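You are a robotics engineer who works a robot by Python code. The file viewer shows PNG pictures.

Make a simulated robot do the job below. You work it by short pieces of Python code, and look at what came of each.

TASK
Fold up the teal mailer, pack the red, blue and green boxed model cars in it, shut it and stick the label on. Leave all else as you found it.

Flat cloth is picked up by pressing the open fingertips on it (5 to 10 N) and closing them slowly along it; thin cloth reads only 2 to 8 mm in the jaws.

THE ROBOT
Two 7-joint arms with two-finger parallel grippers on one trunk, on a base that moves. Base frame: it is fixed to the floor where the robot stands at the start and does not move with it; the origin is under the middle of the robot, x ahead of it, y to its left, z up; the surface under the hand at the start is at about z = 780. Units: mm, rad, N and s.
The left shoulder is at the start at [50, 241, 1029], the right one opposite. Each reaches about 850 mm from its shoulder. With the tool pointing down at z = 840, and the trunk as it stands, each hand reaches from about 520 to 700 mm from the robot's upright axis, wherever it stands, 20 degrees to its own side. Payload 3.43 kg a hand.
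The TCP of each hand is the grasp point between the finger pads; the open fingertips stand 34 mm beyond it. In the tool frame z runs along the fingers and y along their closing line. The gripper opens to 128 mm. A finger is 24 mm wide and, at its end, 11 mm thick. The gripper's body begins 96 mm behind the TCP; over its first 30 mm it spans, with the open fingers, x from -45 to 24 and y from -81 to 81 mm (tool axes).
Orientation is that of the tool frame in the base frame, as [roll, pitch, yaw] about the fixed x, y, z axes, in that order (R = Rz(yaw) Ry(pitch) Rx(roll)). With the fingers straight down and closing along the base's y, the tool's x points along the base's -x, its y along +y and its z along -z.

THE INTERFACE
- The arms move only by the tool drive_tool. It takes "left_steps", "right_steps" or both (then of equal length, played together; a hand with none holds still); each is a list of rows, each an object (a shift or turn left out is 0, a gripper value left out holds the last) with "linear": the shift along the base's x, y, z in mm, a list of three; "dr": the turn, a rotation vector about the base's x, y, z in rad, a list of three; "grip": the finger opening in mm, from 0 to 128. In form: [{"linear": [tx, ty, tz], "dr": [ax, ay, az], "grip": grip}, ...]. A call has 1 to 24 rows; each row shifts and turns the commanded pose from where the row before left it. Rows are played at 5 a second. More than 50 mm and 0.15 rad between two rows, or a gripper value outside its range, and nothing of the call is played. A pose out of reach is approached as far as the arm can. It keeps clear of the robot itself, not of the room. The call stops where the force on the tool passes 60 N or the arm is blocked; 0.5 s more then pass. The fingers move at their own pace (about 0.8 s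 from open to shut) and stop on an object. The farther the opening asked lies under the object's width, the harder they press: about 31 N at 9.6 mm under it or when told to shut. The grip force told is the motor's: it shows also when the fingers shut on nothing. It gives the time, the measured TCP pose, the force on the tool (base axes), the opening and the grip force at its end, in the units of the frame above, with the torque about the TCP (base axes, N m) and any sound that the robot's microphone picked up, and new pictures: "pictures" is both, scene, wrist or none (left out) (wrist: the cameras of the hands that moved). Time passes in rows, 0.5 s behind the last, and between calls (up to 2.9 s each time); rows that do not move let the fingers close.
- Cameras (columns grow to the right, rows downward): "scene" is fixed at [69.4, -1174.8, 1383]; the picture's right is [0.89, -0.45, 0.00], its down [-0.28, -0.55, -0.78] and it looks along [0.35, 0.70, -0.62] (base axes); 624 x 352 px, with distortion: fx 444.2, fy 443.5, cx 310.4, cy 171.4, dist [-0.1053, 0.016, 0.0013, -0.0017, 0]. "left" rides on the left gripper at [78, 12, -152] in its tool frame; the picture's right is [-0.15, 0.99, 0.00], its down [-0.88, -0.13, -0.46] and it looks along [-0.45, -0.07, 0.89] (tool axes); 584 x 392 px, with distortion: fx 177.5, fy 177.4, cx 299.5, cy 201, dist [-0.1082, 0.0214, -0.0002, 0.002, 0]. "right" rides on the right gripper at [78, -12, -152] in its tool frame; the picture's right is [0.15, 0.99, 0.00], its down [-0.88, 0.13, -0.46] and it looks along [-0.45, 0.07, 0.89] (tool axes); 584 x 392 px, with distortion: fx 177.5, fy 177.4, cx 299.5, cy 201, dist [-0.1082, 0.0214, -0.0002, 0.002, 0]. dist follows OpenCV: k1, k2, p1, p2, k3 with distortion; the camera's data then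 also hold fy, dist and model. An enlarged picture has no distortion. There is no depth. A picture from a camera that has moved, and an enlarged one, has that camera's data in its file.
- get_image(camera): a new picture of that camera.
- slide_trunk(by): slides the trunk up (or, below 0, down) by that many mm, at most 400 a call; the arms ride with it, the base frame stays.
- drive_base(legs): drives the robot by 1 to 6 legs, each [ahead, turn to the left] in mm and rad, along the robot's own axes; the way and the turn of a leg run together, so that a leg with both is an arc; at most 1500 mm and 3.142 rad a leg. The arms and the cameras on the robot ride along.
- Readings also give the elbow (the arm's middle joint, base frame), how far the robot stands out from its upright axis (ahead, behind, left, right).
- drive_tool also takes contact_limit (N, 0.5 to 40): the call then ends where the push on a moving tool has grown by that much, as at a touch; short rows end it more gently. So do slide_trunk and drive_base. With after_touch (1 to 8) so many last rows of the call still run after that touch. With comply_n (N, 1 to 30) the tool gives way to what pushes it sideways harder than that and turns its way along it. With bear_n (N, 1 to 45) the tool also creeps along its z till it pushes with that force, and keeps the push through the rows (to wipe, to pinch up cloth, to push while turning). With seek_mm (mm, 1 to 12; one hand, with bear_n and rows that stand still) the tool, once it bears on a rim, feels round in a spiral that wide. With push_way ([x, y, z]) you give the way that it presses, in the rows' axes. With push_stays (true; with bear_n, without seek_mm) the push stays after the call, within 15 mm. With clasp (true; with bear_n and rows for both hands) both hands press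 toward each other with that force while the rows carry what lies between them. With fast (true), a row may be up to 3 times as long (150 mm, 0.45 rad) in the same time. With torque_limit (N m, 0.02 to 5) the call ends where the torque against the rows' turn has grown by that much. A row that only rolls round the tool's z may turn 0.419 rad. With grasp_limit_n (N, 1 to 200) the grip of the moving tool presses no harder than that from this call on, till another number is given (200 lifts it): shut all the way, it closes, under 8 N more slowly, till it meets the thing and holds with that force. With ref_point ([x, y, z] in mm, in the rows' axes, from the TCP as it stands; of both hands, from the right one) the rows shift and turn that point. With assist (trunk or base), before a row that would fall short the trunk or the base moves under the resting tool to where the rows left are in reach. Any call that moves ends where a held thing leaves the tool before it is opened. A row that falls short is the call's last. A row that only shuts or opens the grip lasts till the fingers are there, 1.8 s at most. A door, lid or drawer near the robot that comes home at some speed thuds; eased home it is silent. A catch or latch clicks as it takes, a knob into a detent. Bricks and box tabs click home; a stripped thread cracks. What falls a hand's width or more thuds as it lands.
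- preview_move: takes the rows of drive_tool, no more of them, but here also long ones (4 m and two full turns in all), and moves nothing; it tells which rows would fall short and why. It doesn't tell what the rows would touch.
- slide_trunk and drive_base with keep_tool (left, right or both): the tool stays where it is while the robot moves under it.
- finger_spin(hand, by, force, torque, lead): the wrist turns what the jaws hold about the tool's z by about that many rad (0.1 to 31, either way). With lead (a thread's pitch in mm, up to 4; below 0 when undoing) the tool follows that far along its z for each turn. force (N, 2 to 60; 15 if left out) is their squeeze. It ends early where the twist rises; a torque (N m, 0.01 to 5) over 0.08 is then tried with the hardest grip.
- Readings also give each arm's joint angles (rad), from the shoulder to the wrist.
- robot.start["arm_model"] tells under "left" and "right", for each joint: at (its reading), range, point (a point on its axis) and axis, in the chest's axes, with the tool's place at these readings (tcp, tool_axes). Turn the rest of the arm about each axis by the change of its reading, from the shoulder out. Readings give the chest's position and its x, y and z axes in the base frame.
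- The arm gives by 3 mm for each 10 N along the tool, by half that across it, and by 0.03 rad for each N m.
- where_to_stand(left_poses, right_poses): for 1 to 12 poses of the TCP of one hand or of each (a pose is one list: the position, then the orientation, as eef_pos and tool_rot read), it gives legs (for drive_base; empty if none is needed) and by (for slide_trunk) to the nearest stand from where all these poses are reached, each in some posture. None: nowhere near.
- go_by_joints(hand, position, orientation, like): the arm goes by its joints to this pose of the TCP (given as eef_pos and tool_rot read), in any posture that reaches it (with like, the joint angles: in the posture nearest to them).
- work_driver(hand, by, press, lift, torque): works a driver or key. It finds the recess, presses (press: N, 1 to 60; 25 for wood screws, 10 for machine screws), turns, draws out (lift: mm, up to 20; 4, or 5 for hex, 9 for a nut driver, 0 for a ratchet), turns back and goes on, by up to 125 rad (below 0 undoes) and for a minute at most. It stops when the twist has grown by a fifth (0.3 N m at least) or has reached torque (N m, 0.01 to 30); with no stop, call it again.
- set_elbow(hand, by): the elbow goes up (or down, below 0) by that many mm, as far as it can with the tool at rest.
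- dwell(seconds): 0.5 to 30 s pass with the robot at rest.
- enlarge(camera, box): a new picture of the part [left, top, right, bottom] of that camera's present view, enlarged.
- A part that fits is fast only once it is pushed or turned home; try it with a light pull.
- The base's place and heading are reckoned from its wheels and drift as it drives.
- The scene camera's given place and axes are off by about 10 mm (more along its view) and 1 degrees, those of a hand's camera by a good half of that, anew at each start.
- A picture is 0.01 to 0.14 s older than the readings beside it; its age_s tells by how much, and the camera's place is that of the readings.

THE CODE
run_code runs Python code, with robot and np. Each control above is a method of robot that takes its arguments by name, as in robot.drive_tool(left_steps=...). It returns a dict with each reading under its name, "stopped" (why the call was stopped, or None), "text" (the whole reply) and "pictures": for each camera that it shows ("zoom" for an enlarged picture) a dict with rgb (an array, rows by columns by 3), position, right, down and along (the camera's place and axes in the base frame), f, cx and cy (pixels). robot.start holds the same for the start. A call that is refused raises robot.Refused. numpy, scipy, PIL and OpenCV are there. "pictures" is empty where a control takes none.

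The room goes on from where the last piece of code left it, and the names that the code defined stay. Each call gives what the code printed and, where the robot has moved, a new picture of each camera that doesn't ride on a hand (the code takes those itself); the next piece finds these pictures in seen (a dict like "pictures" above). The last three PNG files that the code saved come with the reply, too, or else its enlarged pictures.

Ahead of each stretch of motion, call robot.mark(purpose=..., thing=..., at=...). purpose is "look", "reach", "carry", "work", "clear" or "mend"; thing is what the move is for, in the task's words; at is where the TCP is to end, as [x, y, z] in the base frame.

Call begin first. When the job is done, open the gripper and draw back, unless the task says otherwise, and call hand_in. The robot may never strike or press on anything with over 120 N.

Request:
begin()

```text
The code runs in /workdir/runs/start0.
time: 0.0
left_eef_pos: [434.4, -68.8, 981.2]
left_tool_rot: [-3.139, -0.001, -3.142]
left_ft_force: [-0.6, -0.7, -0.1]
left_moment: [0.02, -0.03, -0.01]
left_opening: 127.9
left_grasp_force: 0.0
left_joint angles: [1.927, -0.049, -1.426, 1.187, -1.281, 1.813, -1.843]
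left_elbow: [336.3, 206.0, 1138.5]
right_eef_pos: [310.0, -402.6, 988.3]
right_tool_rot: [3.14, 0.002, -3.141]
right_ft_force: [0.6, 0.4, 0.1]
right_moment: [-0.04, -0.02, -0.02]
right_opening: 128.0
right_grasp_force: 0.0
right_joint angles: [0.251, 2.147, 0.058, 1.998, 2.218, -1.62, 0.386]
right_elbow: [26.3, -498.9, 1196.5]
trunk travel left (down, up): [-200.0, 201.0]
robot x, y, heading: [-0.6, 4.0, 0.003]
stands out: [480.0, 280.0, 294.0, 573.0]
chest position: [0.8, 1.3, 1029.0]
chest axes: [[1.0, 0.0, 0.0], [0.0, 1.0, 0.0], [0.0, 0.0, 1.0]]
at 0 s; pictures: scene
```

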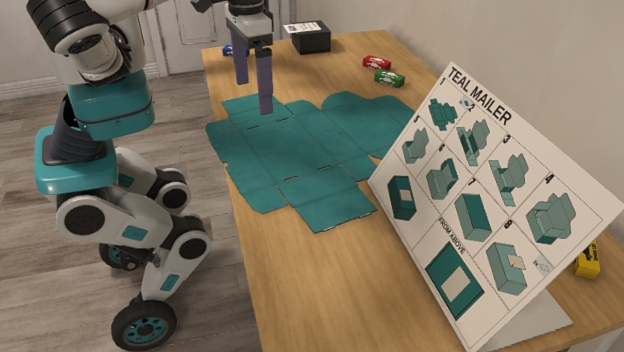

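```python
from PIL import Image
import json
print(robot.start.keys())
print(robot.start['text'] if 'text' in robot.start else '')
def save(p,name,scale=1):
    im=Image.fromarray(np.asarray(p['rgb']).astype('uint8'))
    if scale!=1: im=im.resize((int(im.width*scale),int(im.height*scale)),Image.LANCZOS)
    im.save(name)
L=robot.get_image(camera='left');R=robot.get_image(camera='right')
print(L.keys(), L['pictures'].keys())
pl=L['pictures']['left'];pr=R['pictures']['right']
for p in (pl,pr): print({k:v for k,v in p.items() if k!='rgb'})
save(pl,'l.png',2);save(pr,'r.png',2)
z=robot.enlarge(camera='scene',box=[360,50,624,352])
print({k:v for k,v in z['pictures']['zoom'].items() if k!='rgb'}, z['pictures']['zoom']['rgb'].shape)
save(z['pictures']['zoom'],'z.png')
print(robot.start['arm_model'])
```

```text
dict_keys(['stopped', 'text', 'time', 'left_eef_pos', 'left_tool_rot', 'left_ft_force', 'left_moment', 'left_opening', 'left_grasp_force', 'left_joint angles', 'left_elbow', 'right_eef_pos', 'right_tool_rot', 'right_ft_force', 'right_moment', 'right_opening', 'right_grasp_force', 'right_joint angles', 'right_elbow', 'trunk travel left (down, up)', 'robot x, y, heading', 'stands out', 'chest position', 'chest axes', 'pictures', 'arm_model'])
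time: 0.0
left_eef_pos: [434.4, -68.8, 981.2]
left_tool_rot: [-3.139, -0.001, -3.142]
left_ft_force: [-0.6, -0.7, -0.1]
left_moment: [0.02, -0.03, -0.01]
left_opening: 127.9
left_grasp_force: 0.0
left_joint angles: [1.927, -0.049, -1.426, 1.187, -1.281, 1.813, -1.843]
left_elbow: [336.3, 206.0, 1138.5]
right_eef_pos: [310.0, -402.6, 988.3]
right_tool_rot: [3.14, 0.002, -3.141]
right_ft_force: [0.6, 0.4, 0.1]
right_moment: [-0.04, -0.02, -0.02]
right_opening: 128.0
right_grasp_force: 0.0
right_joint angles: [0.251, 2.147, 0.058, 1.998, 2.218, -1.62, 0.386]
right_elbow: [26.3, -498.9, 1196.5]
trunk travel left (down, up): [-200.0, 201.0]
robot x, y, heading: [-0.6, 4.0, 0.003]
stands out: [480.0, 280.0, 294.0, 573.0]
chest position: [0.8, 1.3, 1029.0]
chest axes: [[1.0, 0.0, 0.0], [0.0, 1.0, 0.0], [0.0, 0.0, 1.0]]
dict_keys(['stopped', 'text', 'taken', 'pictures']) dict_keys(['left'])
{'position': array([ 356.7,  -56.2, 1133.3]), 'right': array([1.456e-01, 9.893e-01, 7.000e-04]), 'down': array([ 0.8797, -0.1298,  0.4574]), 'along': array([ 0.4526, -0.0661, -0.8893]), 'f': 177.5, 'cx': 299.5, 'cy': 201.0, 'fy': 177.4, 'dist': array([-0.1082,  0.0214, -0.0002,  0.002 ,  0.    ]), 'model': 'radial', 'age_s': 0.096}
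{'position': array([ 232.3, -415.1, 1140.2]), 'right': array([-1.471e-01,  9.891e-01, -4.000e-04]), 'down': array([0.881 , 0.1311, 0.4547]), 'along': array([ 0.4498,  0.0666, -0.8907]), 'f': 177.5, 'cx': 299.5, 'cy': 201.0, 'fy': 177.4, 'dist': array([-0.1082,  0.0214, -0.0002,  0.002 ,  0.    ]), 'model': 'radial', 'age_s': 0.088}
{'position': array([   69.4, -1174.8,  1383. ]), 'right': array([ 0.8931, -0.45  ,  0.    ]), 'down': array([-0.2793, -0.5542, -0.7841]), 'along': array([ 0.3528,  0.7003, -0.6206]), 'f': 478.3, 'cx': 248.6, 'cy': 140.5, 'age_s': 0.085} (350, 624, 3)
{'left': {'at': [1.92702, -0.04922, -1.42646, 1.18595, -1.28037, 1.8127, -1.84359], 'range': [[-1.15192, 2.96706], [-0.40143, 2.56563], [-2.56563, 2.56563], [0.03491, 2.51327], [-2.86234, 2.86234], [-2.00713, 2.00713], [-3.00197, 3.00197]], 'point': [[50.0, 176.8, 0.0], [50.0, 241.2, 0.0], [137.1, 236.6, 32.4], [338.3, 206.1, 110.3], [381.6, 122.9, 138.9], [435.2, -67.7, 187.9], [435.2, -67.7, 132.9]], 'axis': [[0.0, -1.0, 0.0], [-0.3487, 0.0, 0.9372], [-0.9361, 0.0492, -0.3482], [0.3384, -0.1437, -0.93], [-0.2627, 0.9346, -0.24], [0.9627, 0.2707, 0.0006], [-0.0007, 0.0003, 1.0]], 'slides': [False, False, False, False, False, False, False], 'tcp': [435.3, -67.8, -48.1], 'tool_axes': [[-1.0, -0.0014, -0.0007], [-0.0014, 1.0, -0.0003], [0.0007, -0.0003, -1.0]]}, 'right': {'at': [0.25115, 2.14693, 0.05707, 1.99875, 2.21831, -1.61967, 0.38624], 'range': [[-1.15192, 2.96706], [-0.40143, 2.56563], [-2.56563, 2.56563], [0.03491, 2.51327], [-2.86234, 2.86234], [-2.00713, 2.00713], [-3.00197, 3.00197]], 'point': [[50.0, -176.7, 0.0], [50.0, -241.1, 0.0], [37.4, -319.1, 49.1], [27.1, -500.5, 169.5], [121.4, -479.4, 186.2], [310.1, -402.6, 196.2], [310.1, -402.6, 141.2]], 'axis': [[0.0, -1.0, 0.0], [-0.9686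, 0.0, -0.2486], [-0.1354, -0.8385, 0.5277], [-0.2634, 0.544, 0.7967], [0.9252, 0.3763, 0.049], [0.3767, -0.9263, -0.0001], [0.0001, 0.0001, -1.0]], 'slides': [False, False, False, False, False, False, False], 'tcp': [310.2, -402.6, -39.8], 'tool_axes': [[-1.0, 0.0, -0.0001], [0.0, 1.0, 0.0001], [0.0001, 0.0001, -1.0]]}}
at 0 s; pictures: l.png, r.png, z.png
```

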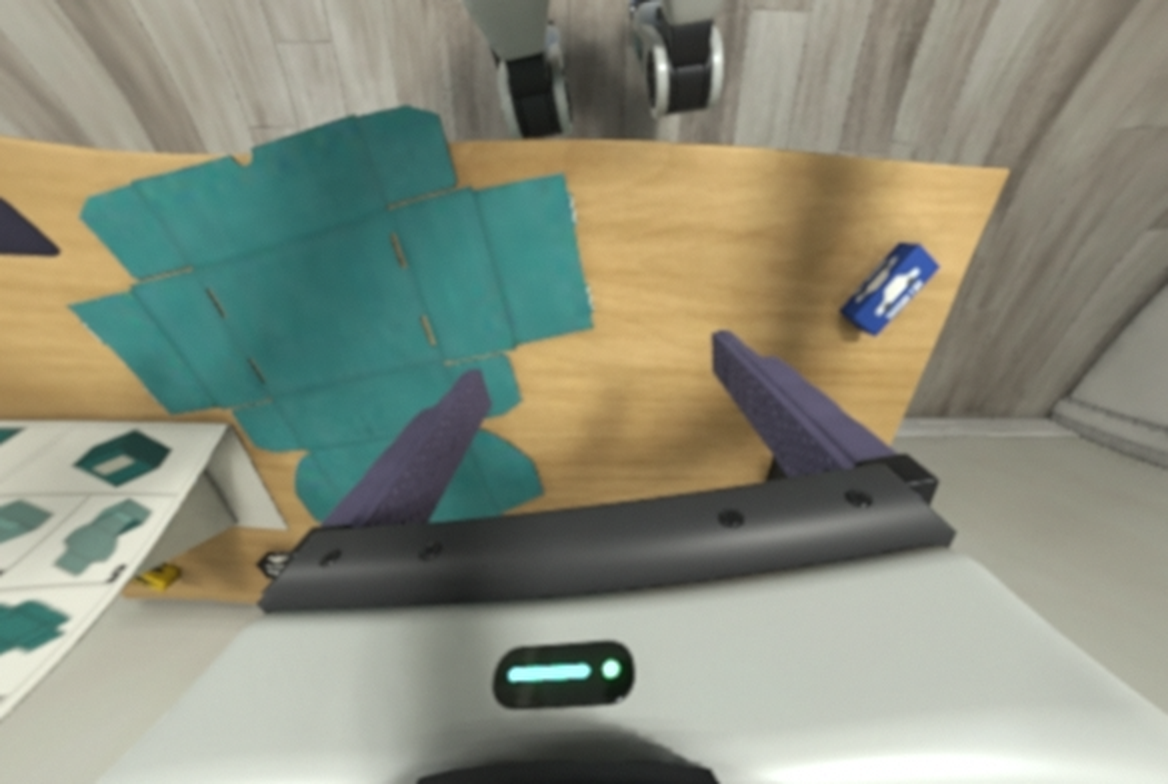

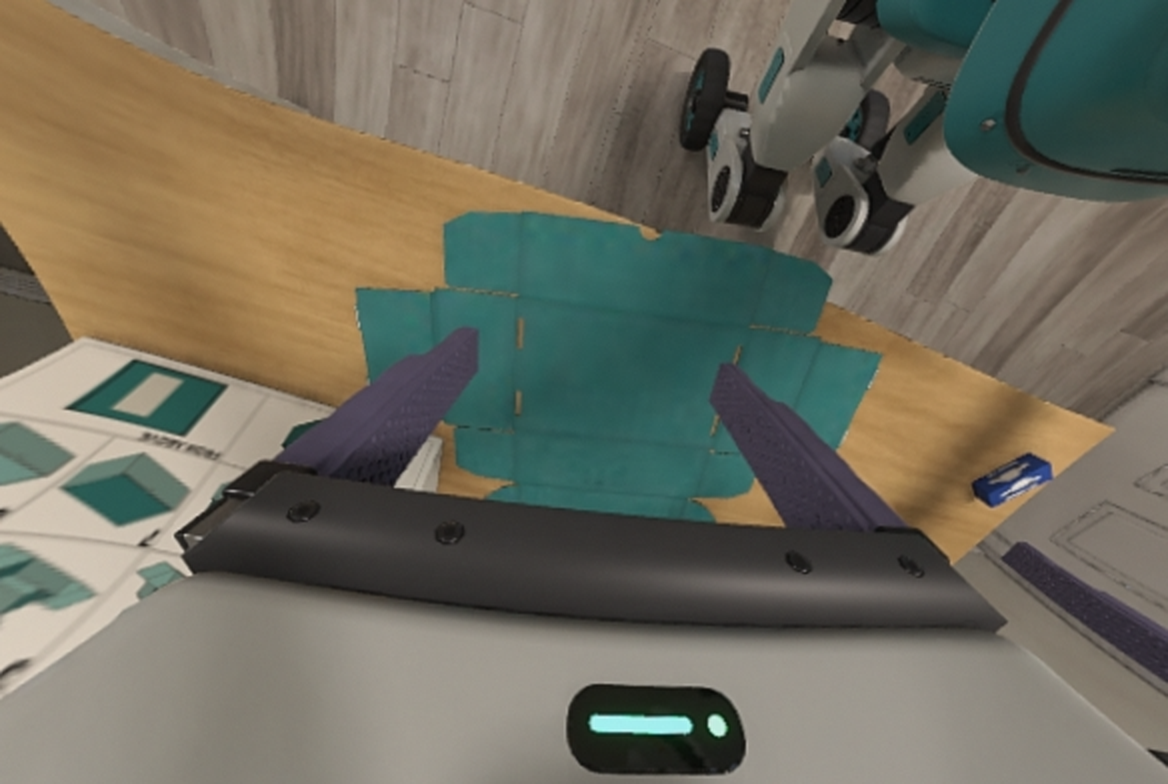

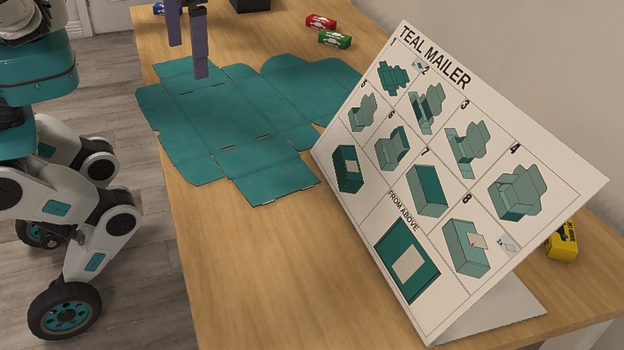

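```python
def zoom(cam,box,name=None,scale=1):
    z=robot.enlarge(camera=cam,box=box)['pictures']['zoom']
    if name: save(z,name,scale)
    return z
z1=zoom('scene',[395,85,505,175],'z1.png',2)
z2=zoom('scene',[470,130,590,250],'z2.png',2)
z3=zoom('scene',[375,150,495,260],'z3.png',2)
print(z1['rgb'].shape,z2['rgb'].shape)
```

```text
(350, 624, 3) (350, 624, 3)
at 0 s; pictures: z1.png, z2.png, z3.png
```

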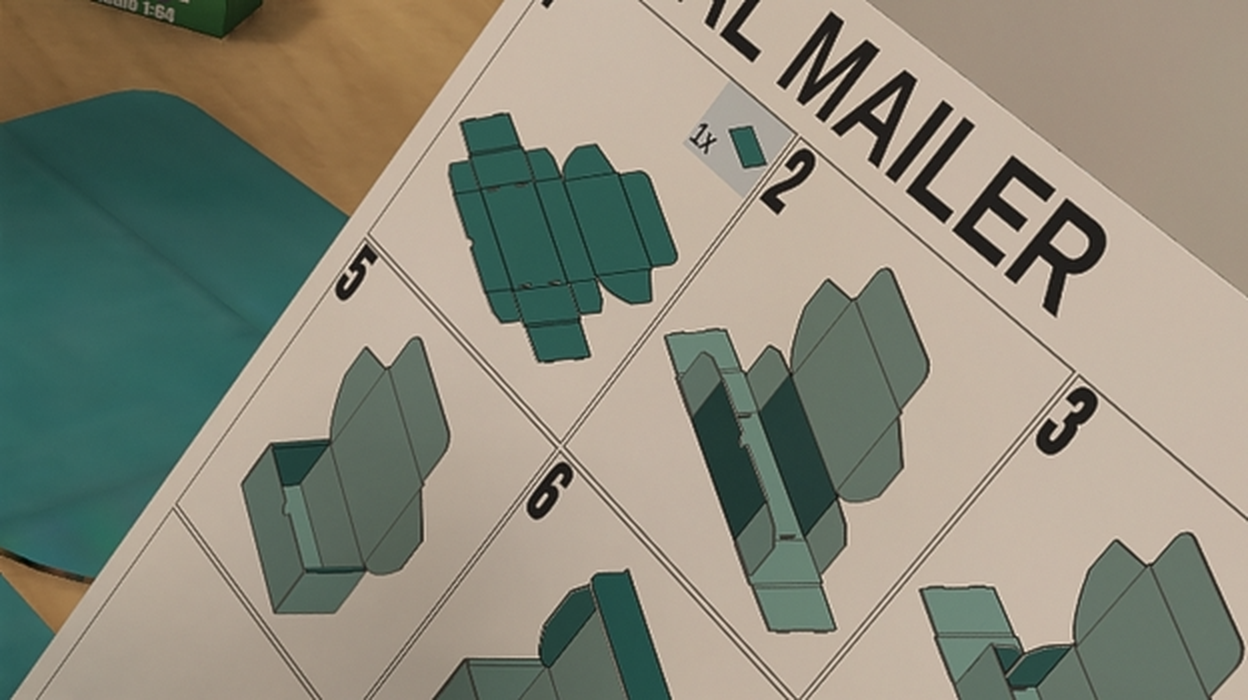

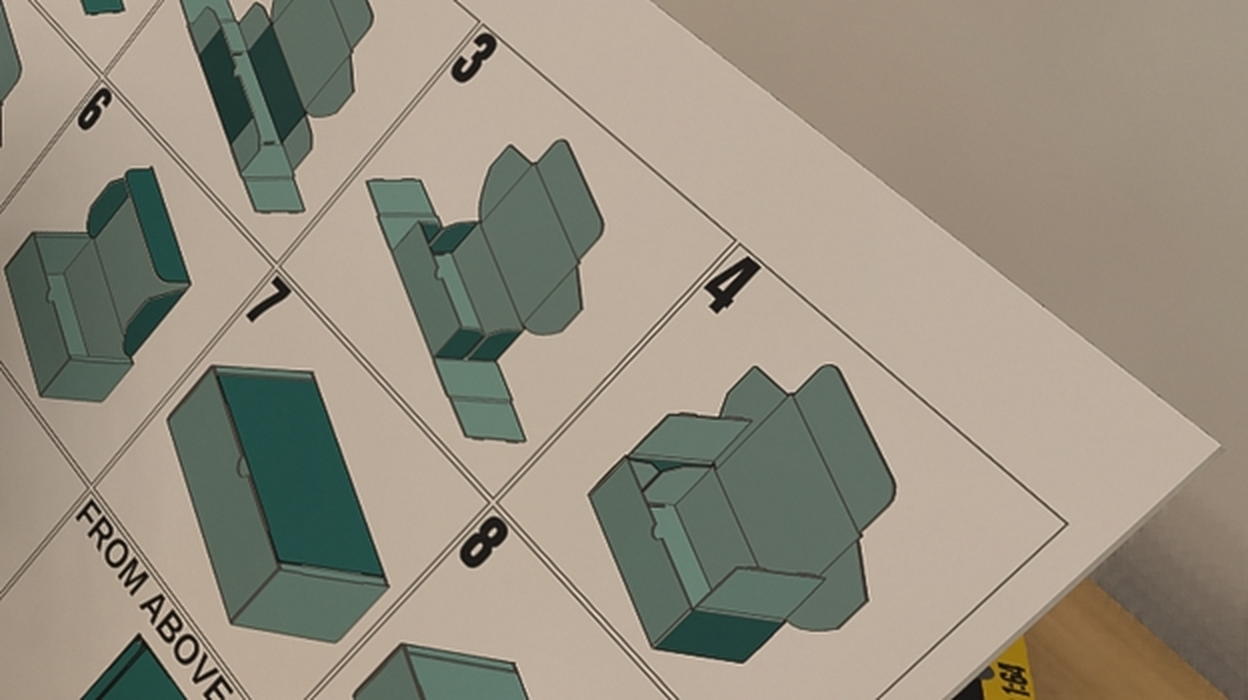

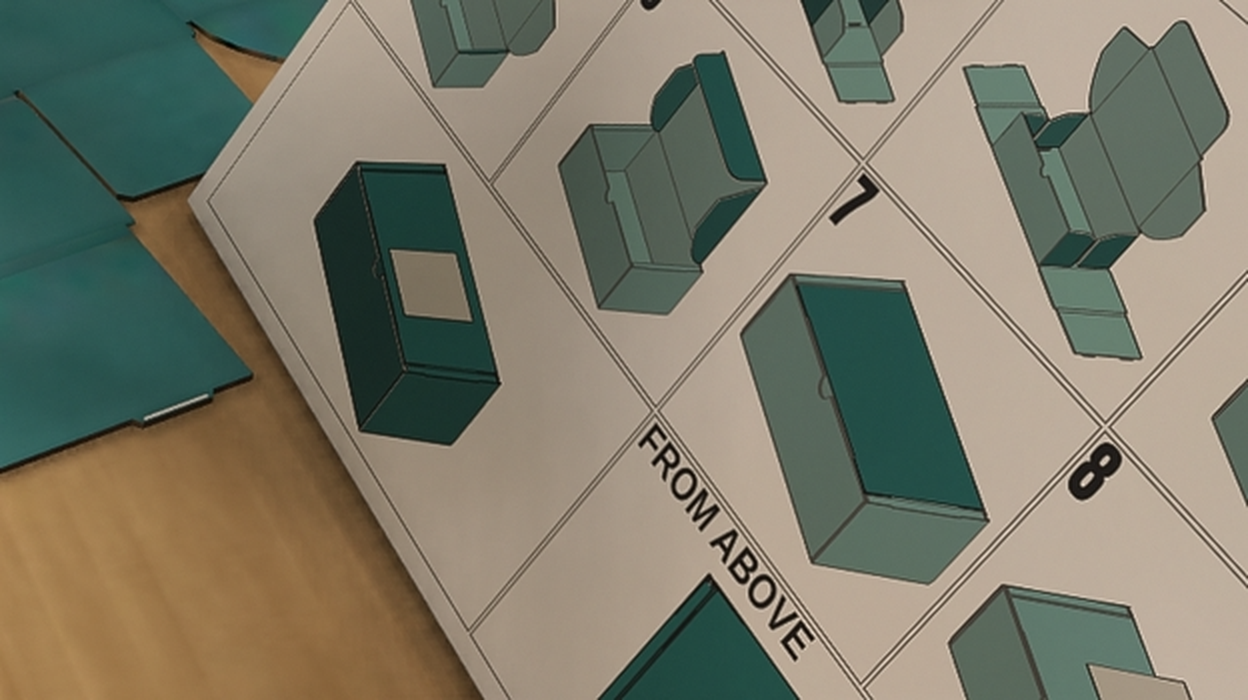

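```python
z1=zoom('scene',[410,220,570,325],'z1.png',2)
z2=zoom('scene',[200,10,340,85],'z2.png',2)
z3=zoom('scene',[330,35,430,100],'z3.png',2)
```

```text
at 0 s; pictures: z1.png, z2.png, z3.png
```

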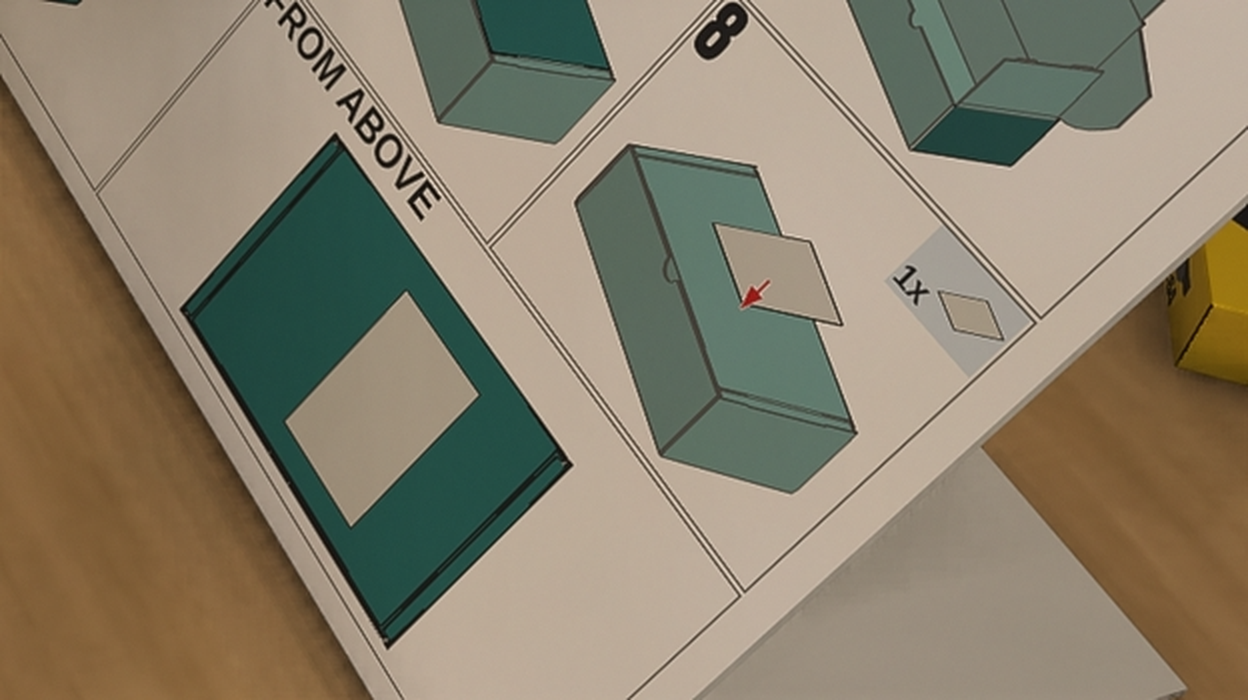

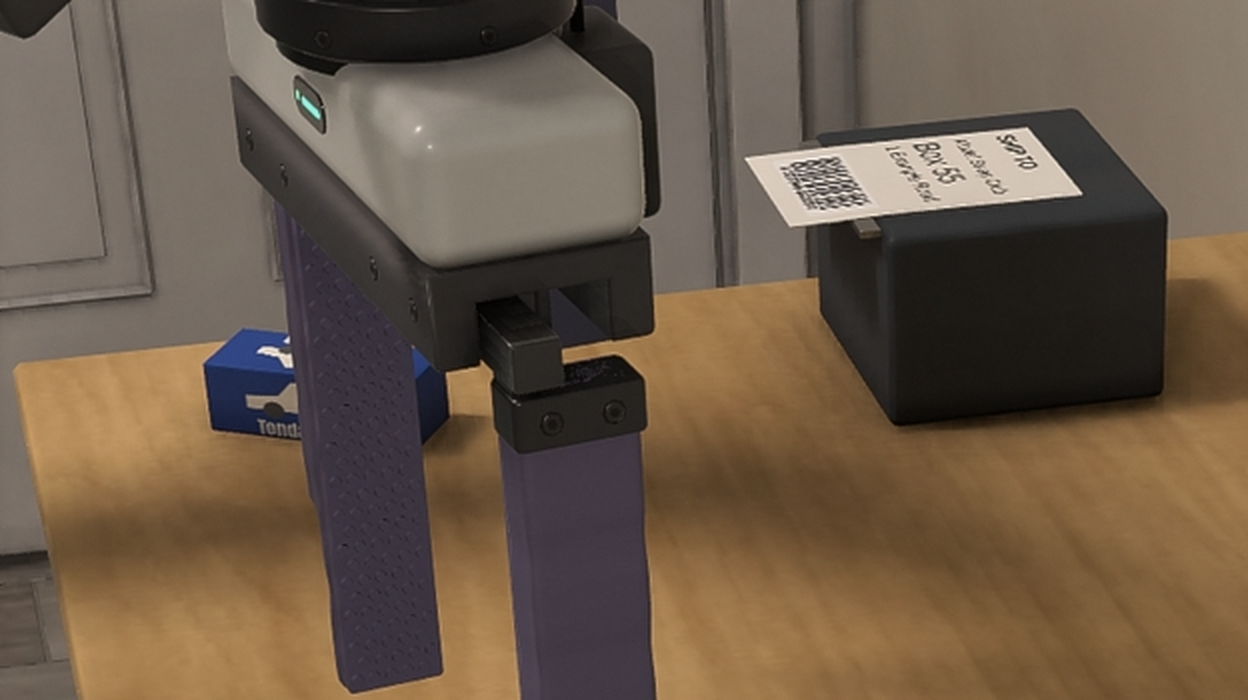

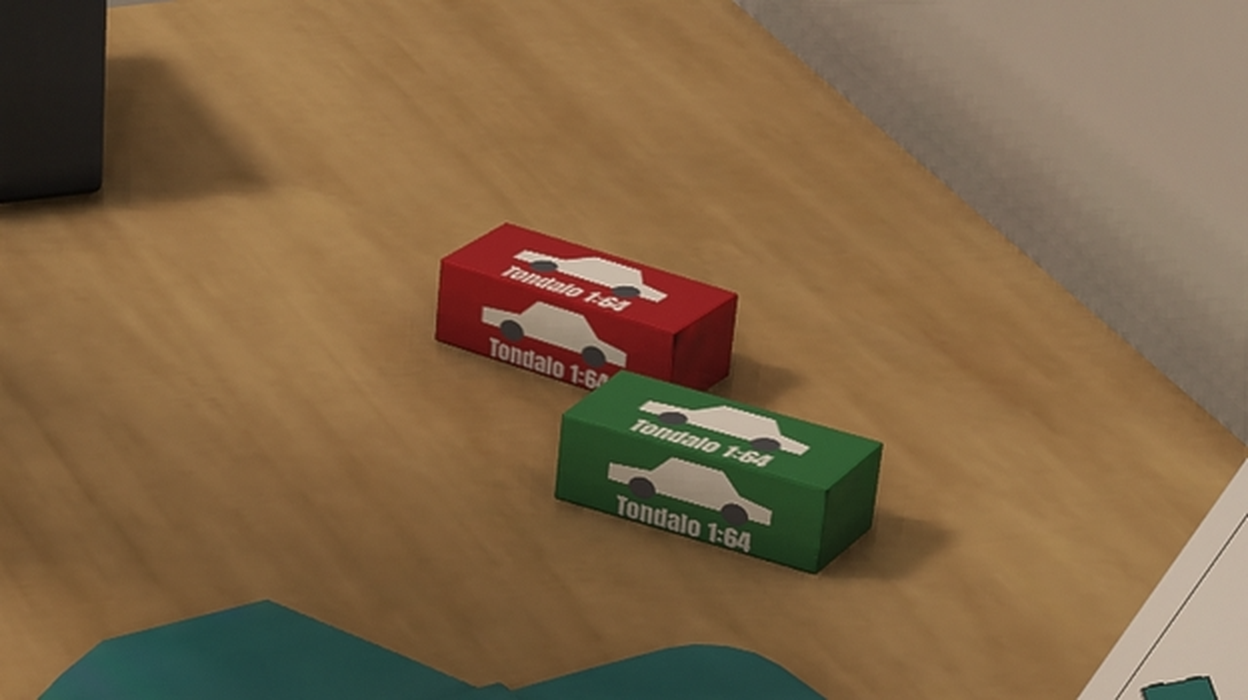

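```python
z1=zoom('scene',[195,80,425,240],'z1.png',2)
z2=zoom('left',[20,30,320,270],'z2.png',2)
z3=zoom('right',[160,80,460,280],'z3.png',2)
for z in (z1,z2,z3): print({k:v for k,v in z.items() if k!='rgb'}, z['rgb'].shape)
```

```text
{'position': array([   69.4, -1174.8,  1383. ]), 'right': array([ 0.8931, -0.45  ,  0.    ]), 'down': array([-0.2793, -0.5542, -0.7841]), 'along': array([ 0.3528,  0.7003, -0.6206]), 'f': 959.1, 'cx': 312.4, 'cy': 200.3, 'age_s': 0.085} (350, 624, 3)
{'position': array([ 356.7,  -56.2, 1133.3]), 'right': array([1.456e-01, 9.893e-01, 7.000e-04]), 'down': array([ 0.8797, -0.1298,  0.4574]), 'along': array([ 0.4526, -0.0661, -0.8893]), 'f': 251.6, 'cx': 504.2, 'cy': 279.3, 'age_s': 0.096} (391, 584, 3)
{'position': array([ 232.3, -415.1, 1140.2]), 'right': array([-1.471e-01,  9.891e-01, -4.000e-04]), 'down': array([0.881 , 0.1311, 0.4547]), 'along': array([ 0.4498,  0.0666, -0.8907]), 'f': 306.4, 'cx': 272.0, 'cy': 238.1, 'age_s': 0.088} (391, 584, 3)
at 0 s; pictures: z1.png, z2.png, z3.png
```

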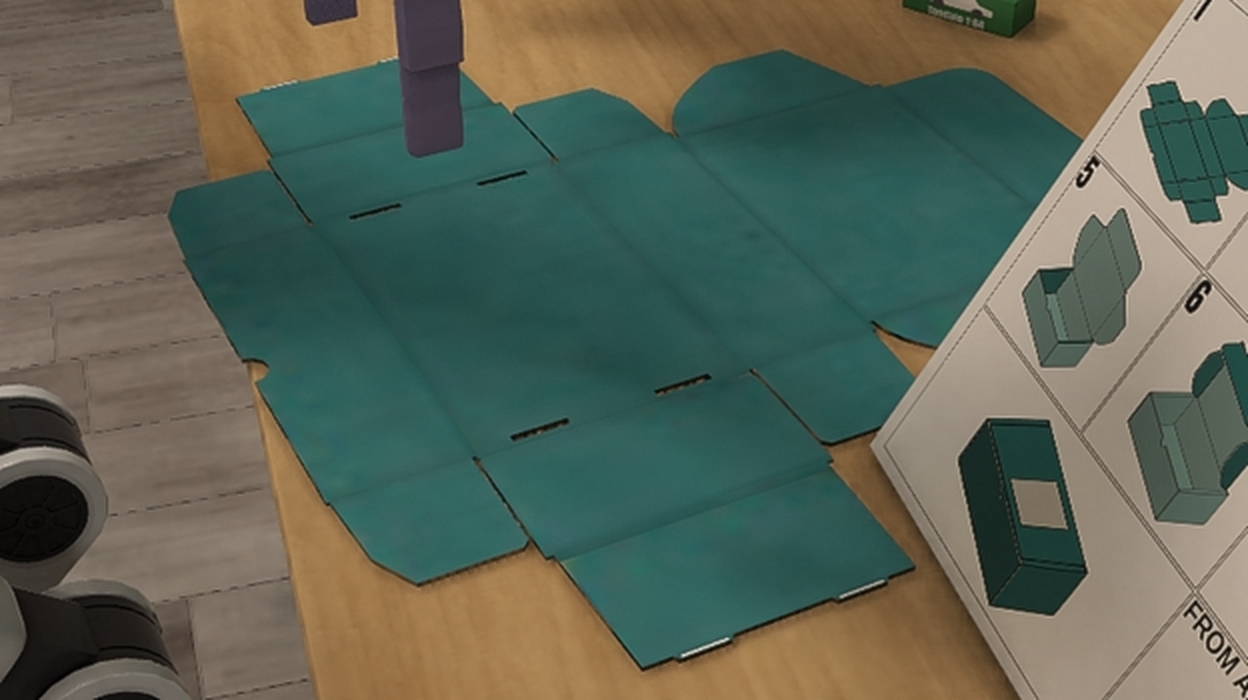

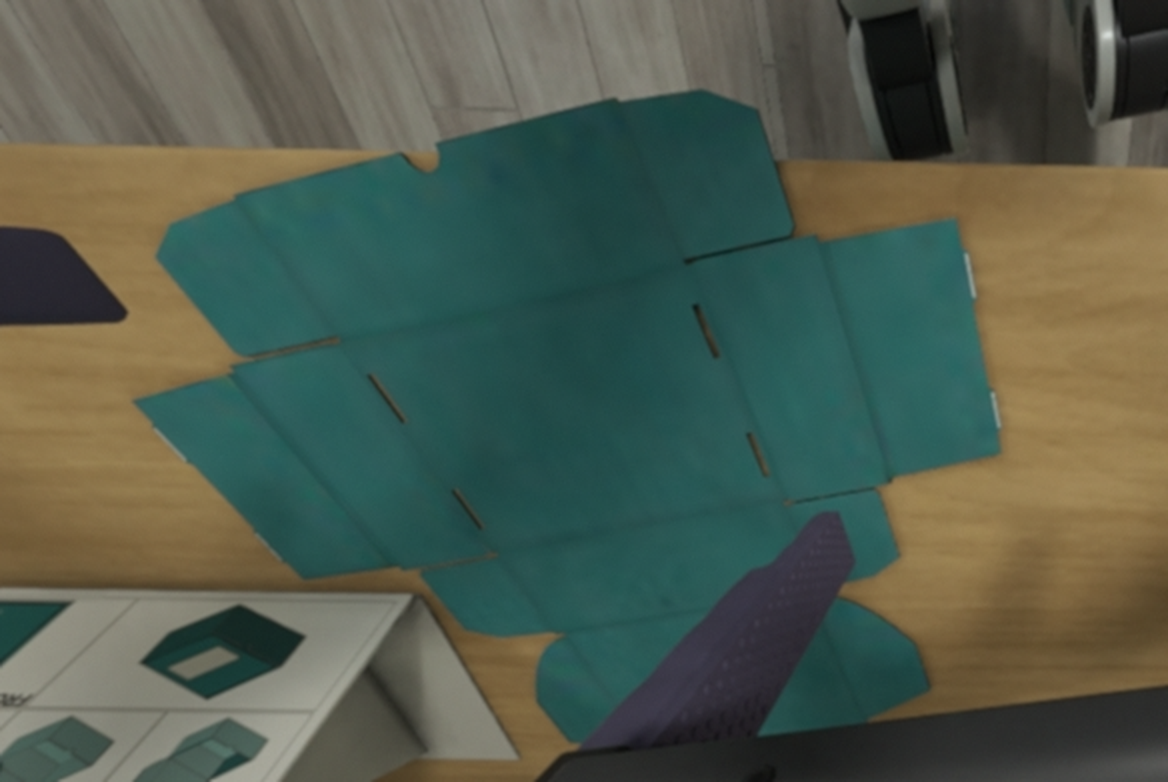

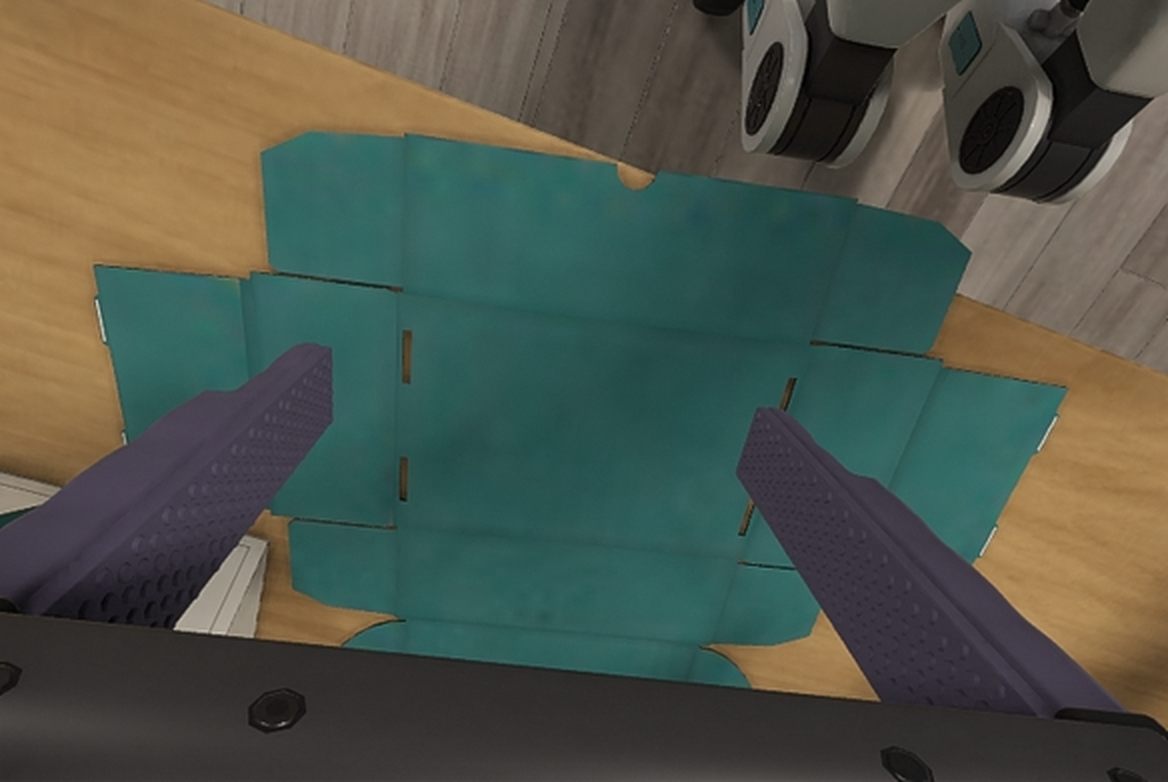

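```python
import cv2
from PIL import ImageDraw
from scipy.spatial.transform import Rotation as Rot
np.set_printoptions(precision=1,suppress=True,linewidth=150)
def proj(p,X):
    X=np.atleast_2d(np.asarray(X,float))-np.asarray(p['position'])
    x=X@np.asarray(p['right']);y=X@np.asarray(p['down']);z=X@np.asarray(p['along'])
    z=np.where(z<1,1e-3,z)
    x=x/z;y=y/z
    if p.get('dist') is not None:
        k1,k2,p1,p2,k3=p['dist'];r2=x*x+y*y
        g=1+k1*r2+k2*r2*r2+k3*r2**3
        x,y=x*g+2*p1*x*y+p2*(r2+2*x*x), y*g+p1*(r2+2*y*y)+2*p2*x*y
    return np.stack([p['f']*x+p['cx'],p.get('fy',p['f'])*y+p['cy']],1)
def ray(p,u,v):
    x=(u-p['cx'])/p['f'];y=(v-p['cy'])/p.get('fy',p['f'])
    if p.get('dist') is not None:
        x,y=cv2.undistortPointsIter(np.array([[[x,y]]],float),np.eye(3),np.asarray(p['dist'],float),None,None,(3,100,1e-9))[0,0]
    d=x*np.asarray(p['right'])+y*np.asarray(p['down'])+np.asarray(p['along'])
    return d/np.linalg.norm(d)
def onz(p,u,v,z=780,s=1):
    u=(u+.5)/s-.5;v=(v+.5)/s-.5
    d=ray(p,u,v);o=np.asarray(p['position'],float)
    return o+d*(z-o[2])/d[2]
def tri(obs):
    A=np.zeros((3,3));b=np.zeros(3);rs=[]
    for o in obs:
        p,u,v=o[:3];s=o[3] if len(o)>3 else 1
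        d=ray(p,(u+.5)/s-.5,(v+.5)/s-.5);M=np.eye(3)-np.outer(d,d);A+=M;b+=M@np.asarray(p['position']);rs.append((M,np.asarray(p['position'])))
    X=np.linalg.solve(A,b)
    return X,[round(float(np.linalg.norm(M@(X-o))),1) for M,o in rs]
def ortho(p,xr,yr,z=782,res=1.5,name=None,grid=50):
    # picture: up = +x, left = +y
    xs=np.arange(xr[1],xr[0],-1/res);ys=np.arange(yr[1],yr[0],-1/res)
    XX,YY=np.meshgrid(xs,ys,indexing='ij')
    uv=proj(p,np.stack([XX.ravel(),YY.ravel(),np.full(XX.size,z)],1)).reshape(len(xs),len(ys),2).astype('float32')
    im=cv2.remap(np.asarray(p['rgb']).astype('uint8'),uv[...,0],uv[...,1],cv2.INTER_CUBIC)
    I=Image.fromarray(im);d=ImageDraw.Draw(I,'RGBA')
    if grid:
        for x in range(int(np.ceil(xr[0]/grid))*grid,int(xr[1]),grid):
            r=(xr[1]-x)*res;d.line([(0,r),(I.width,r)],fill=(255,255,255,70));d.text((2,r),str(x),fill=(255,255,0,255))
        for y in range(int(np.ceil(yr[0]/grid))*grid,int(yr[1]),grid):
            c=(yr[1]-y)*res;d.line([(c,0),(c,I.height)],fill=(255,255,255,70));d.text((c+2,2),str(y),fill=(255,255,0,255))
    if name:I.save(name)
    return I
S0=z1;L0=z2;R0=z3
ortho(S0,(150,850),(-750,50),name='z1.png');ortho(L0,(150,850),(-750,50),name='z2.png');ortho(R0,(150,850),(-750,50),name='z3.png')
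```

```text
at 0 s; pictures: z1.png, z2.png, z3.png
```

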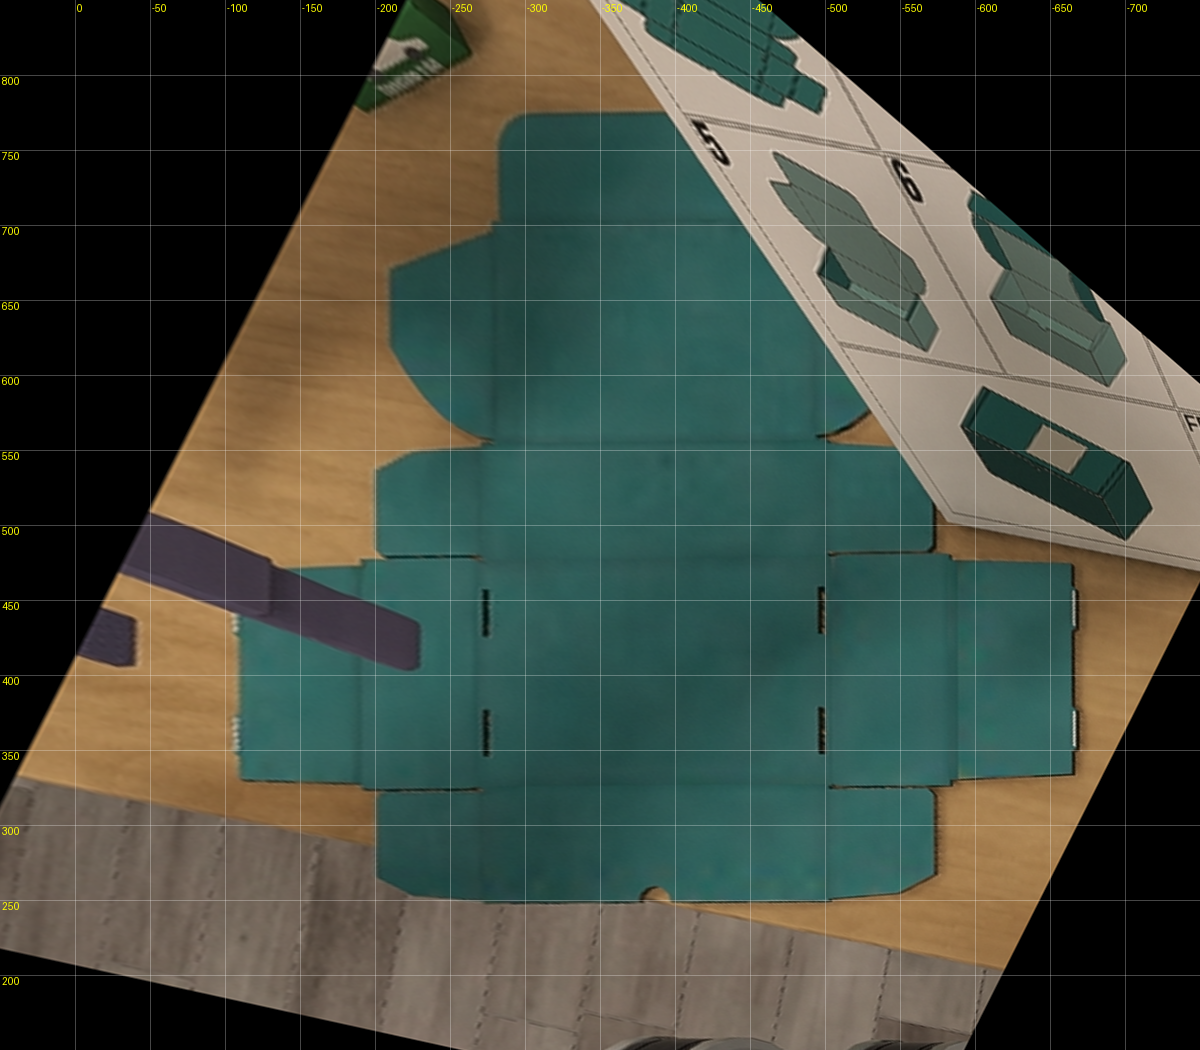

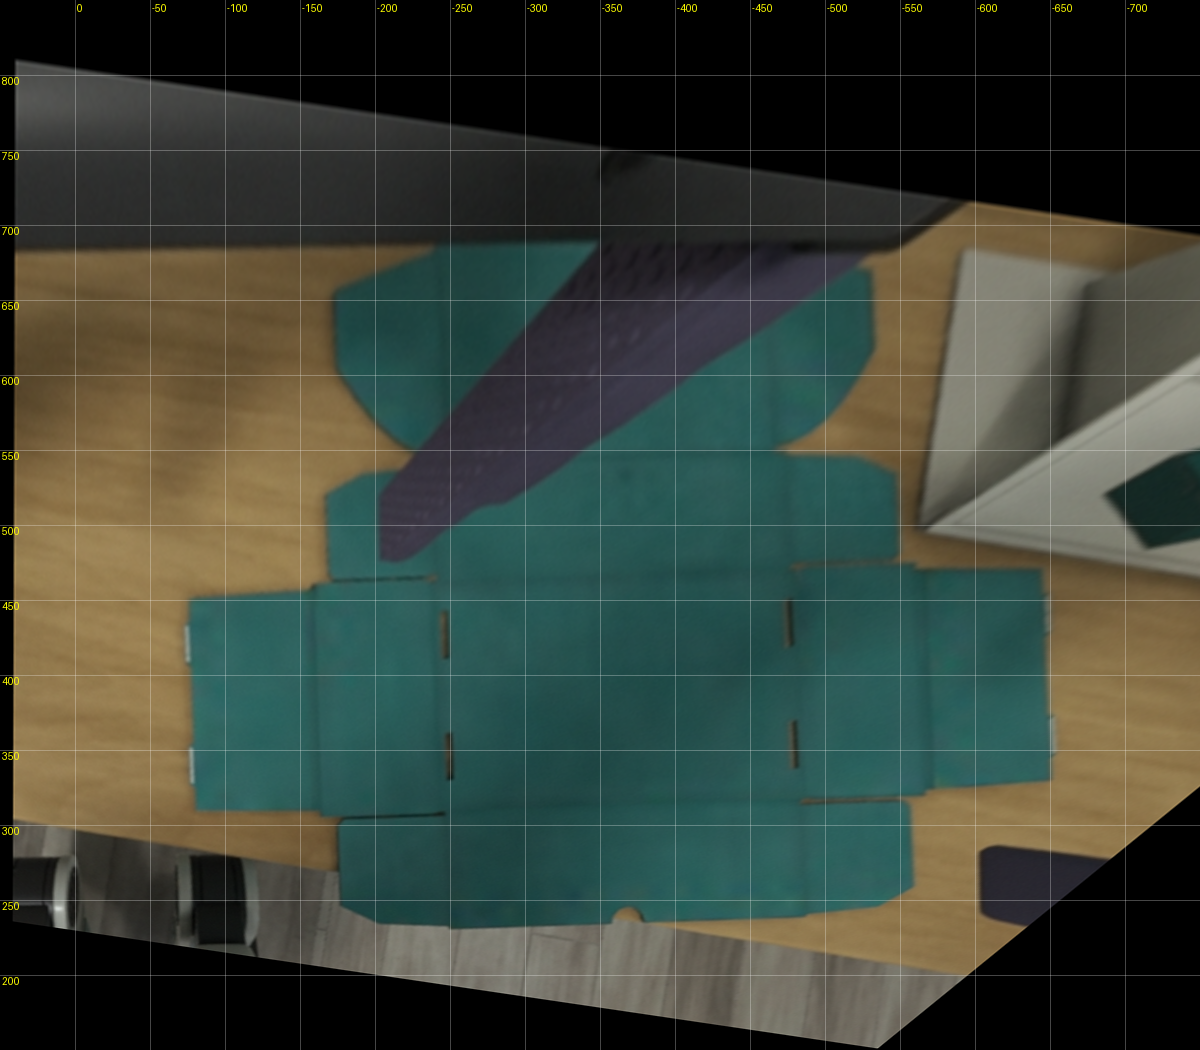

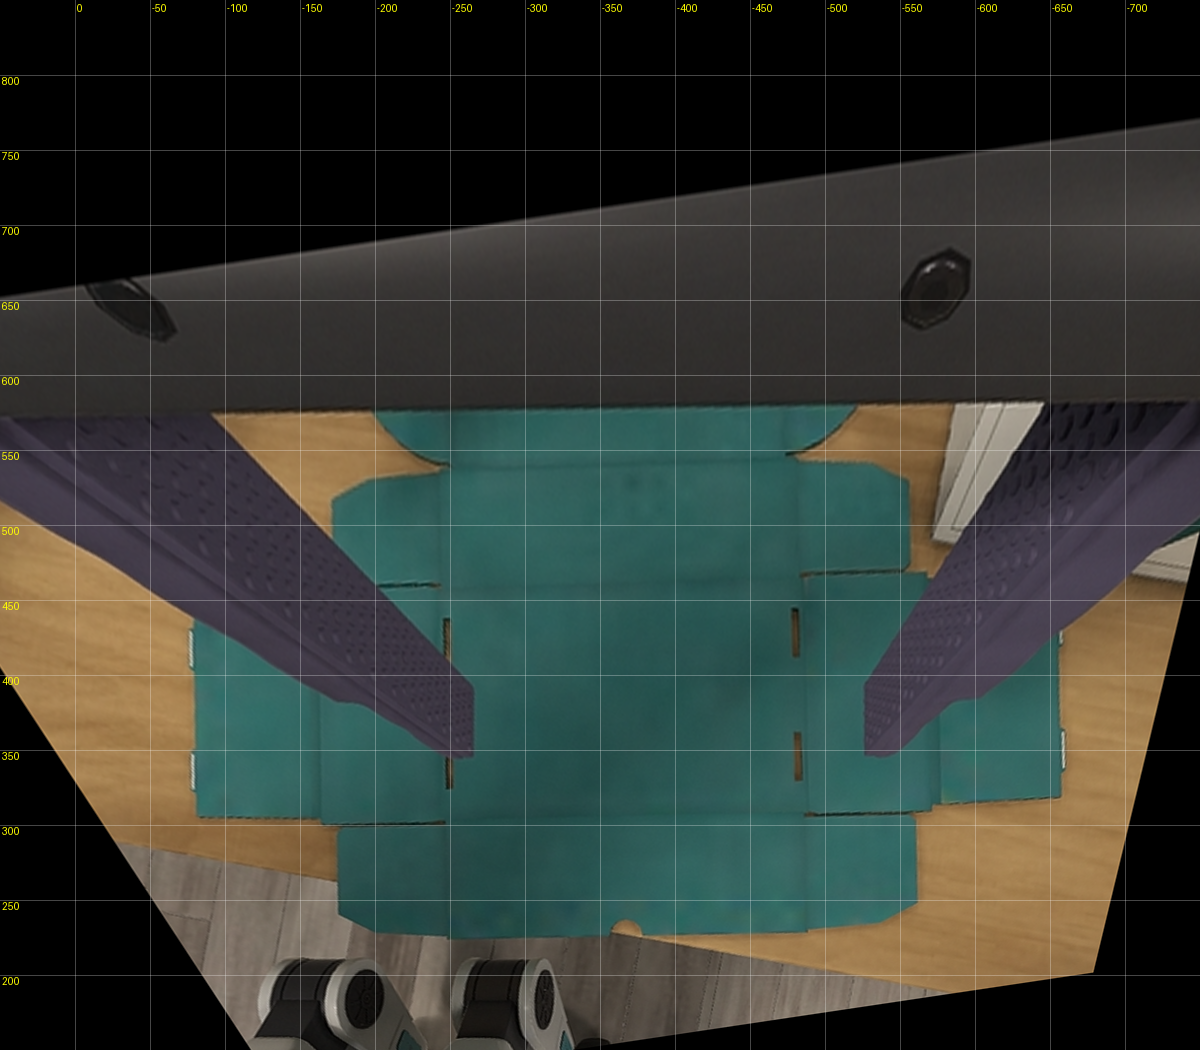

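```python
a=zoom('scene',[280,180,384,238],'z1.png',2)
b=zoom('scene',[200,75,304,133],'z2.png',2)
c=zoom('right',[170,135,270,202],'z3.png',2)
```

```text
at 0 s; pictures: z1.png, z2.png, z3.png
```

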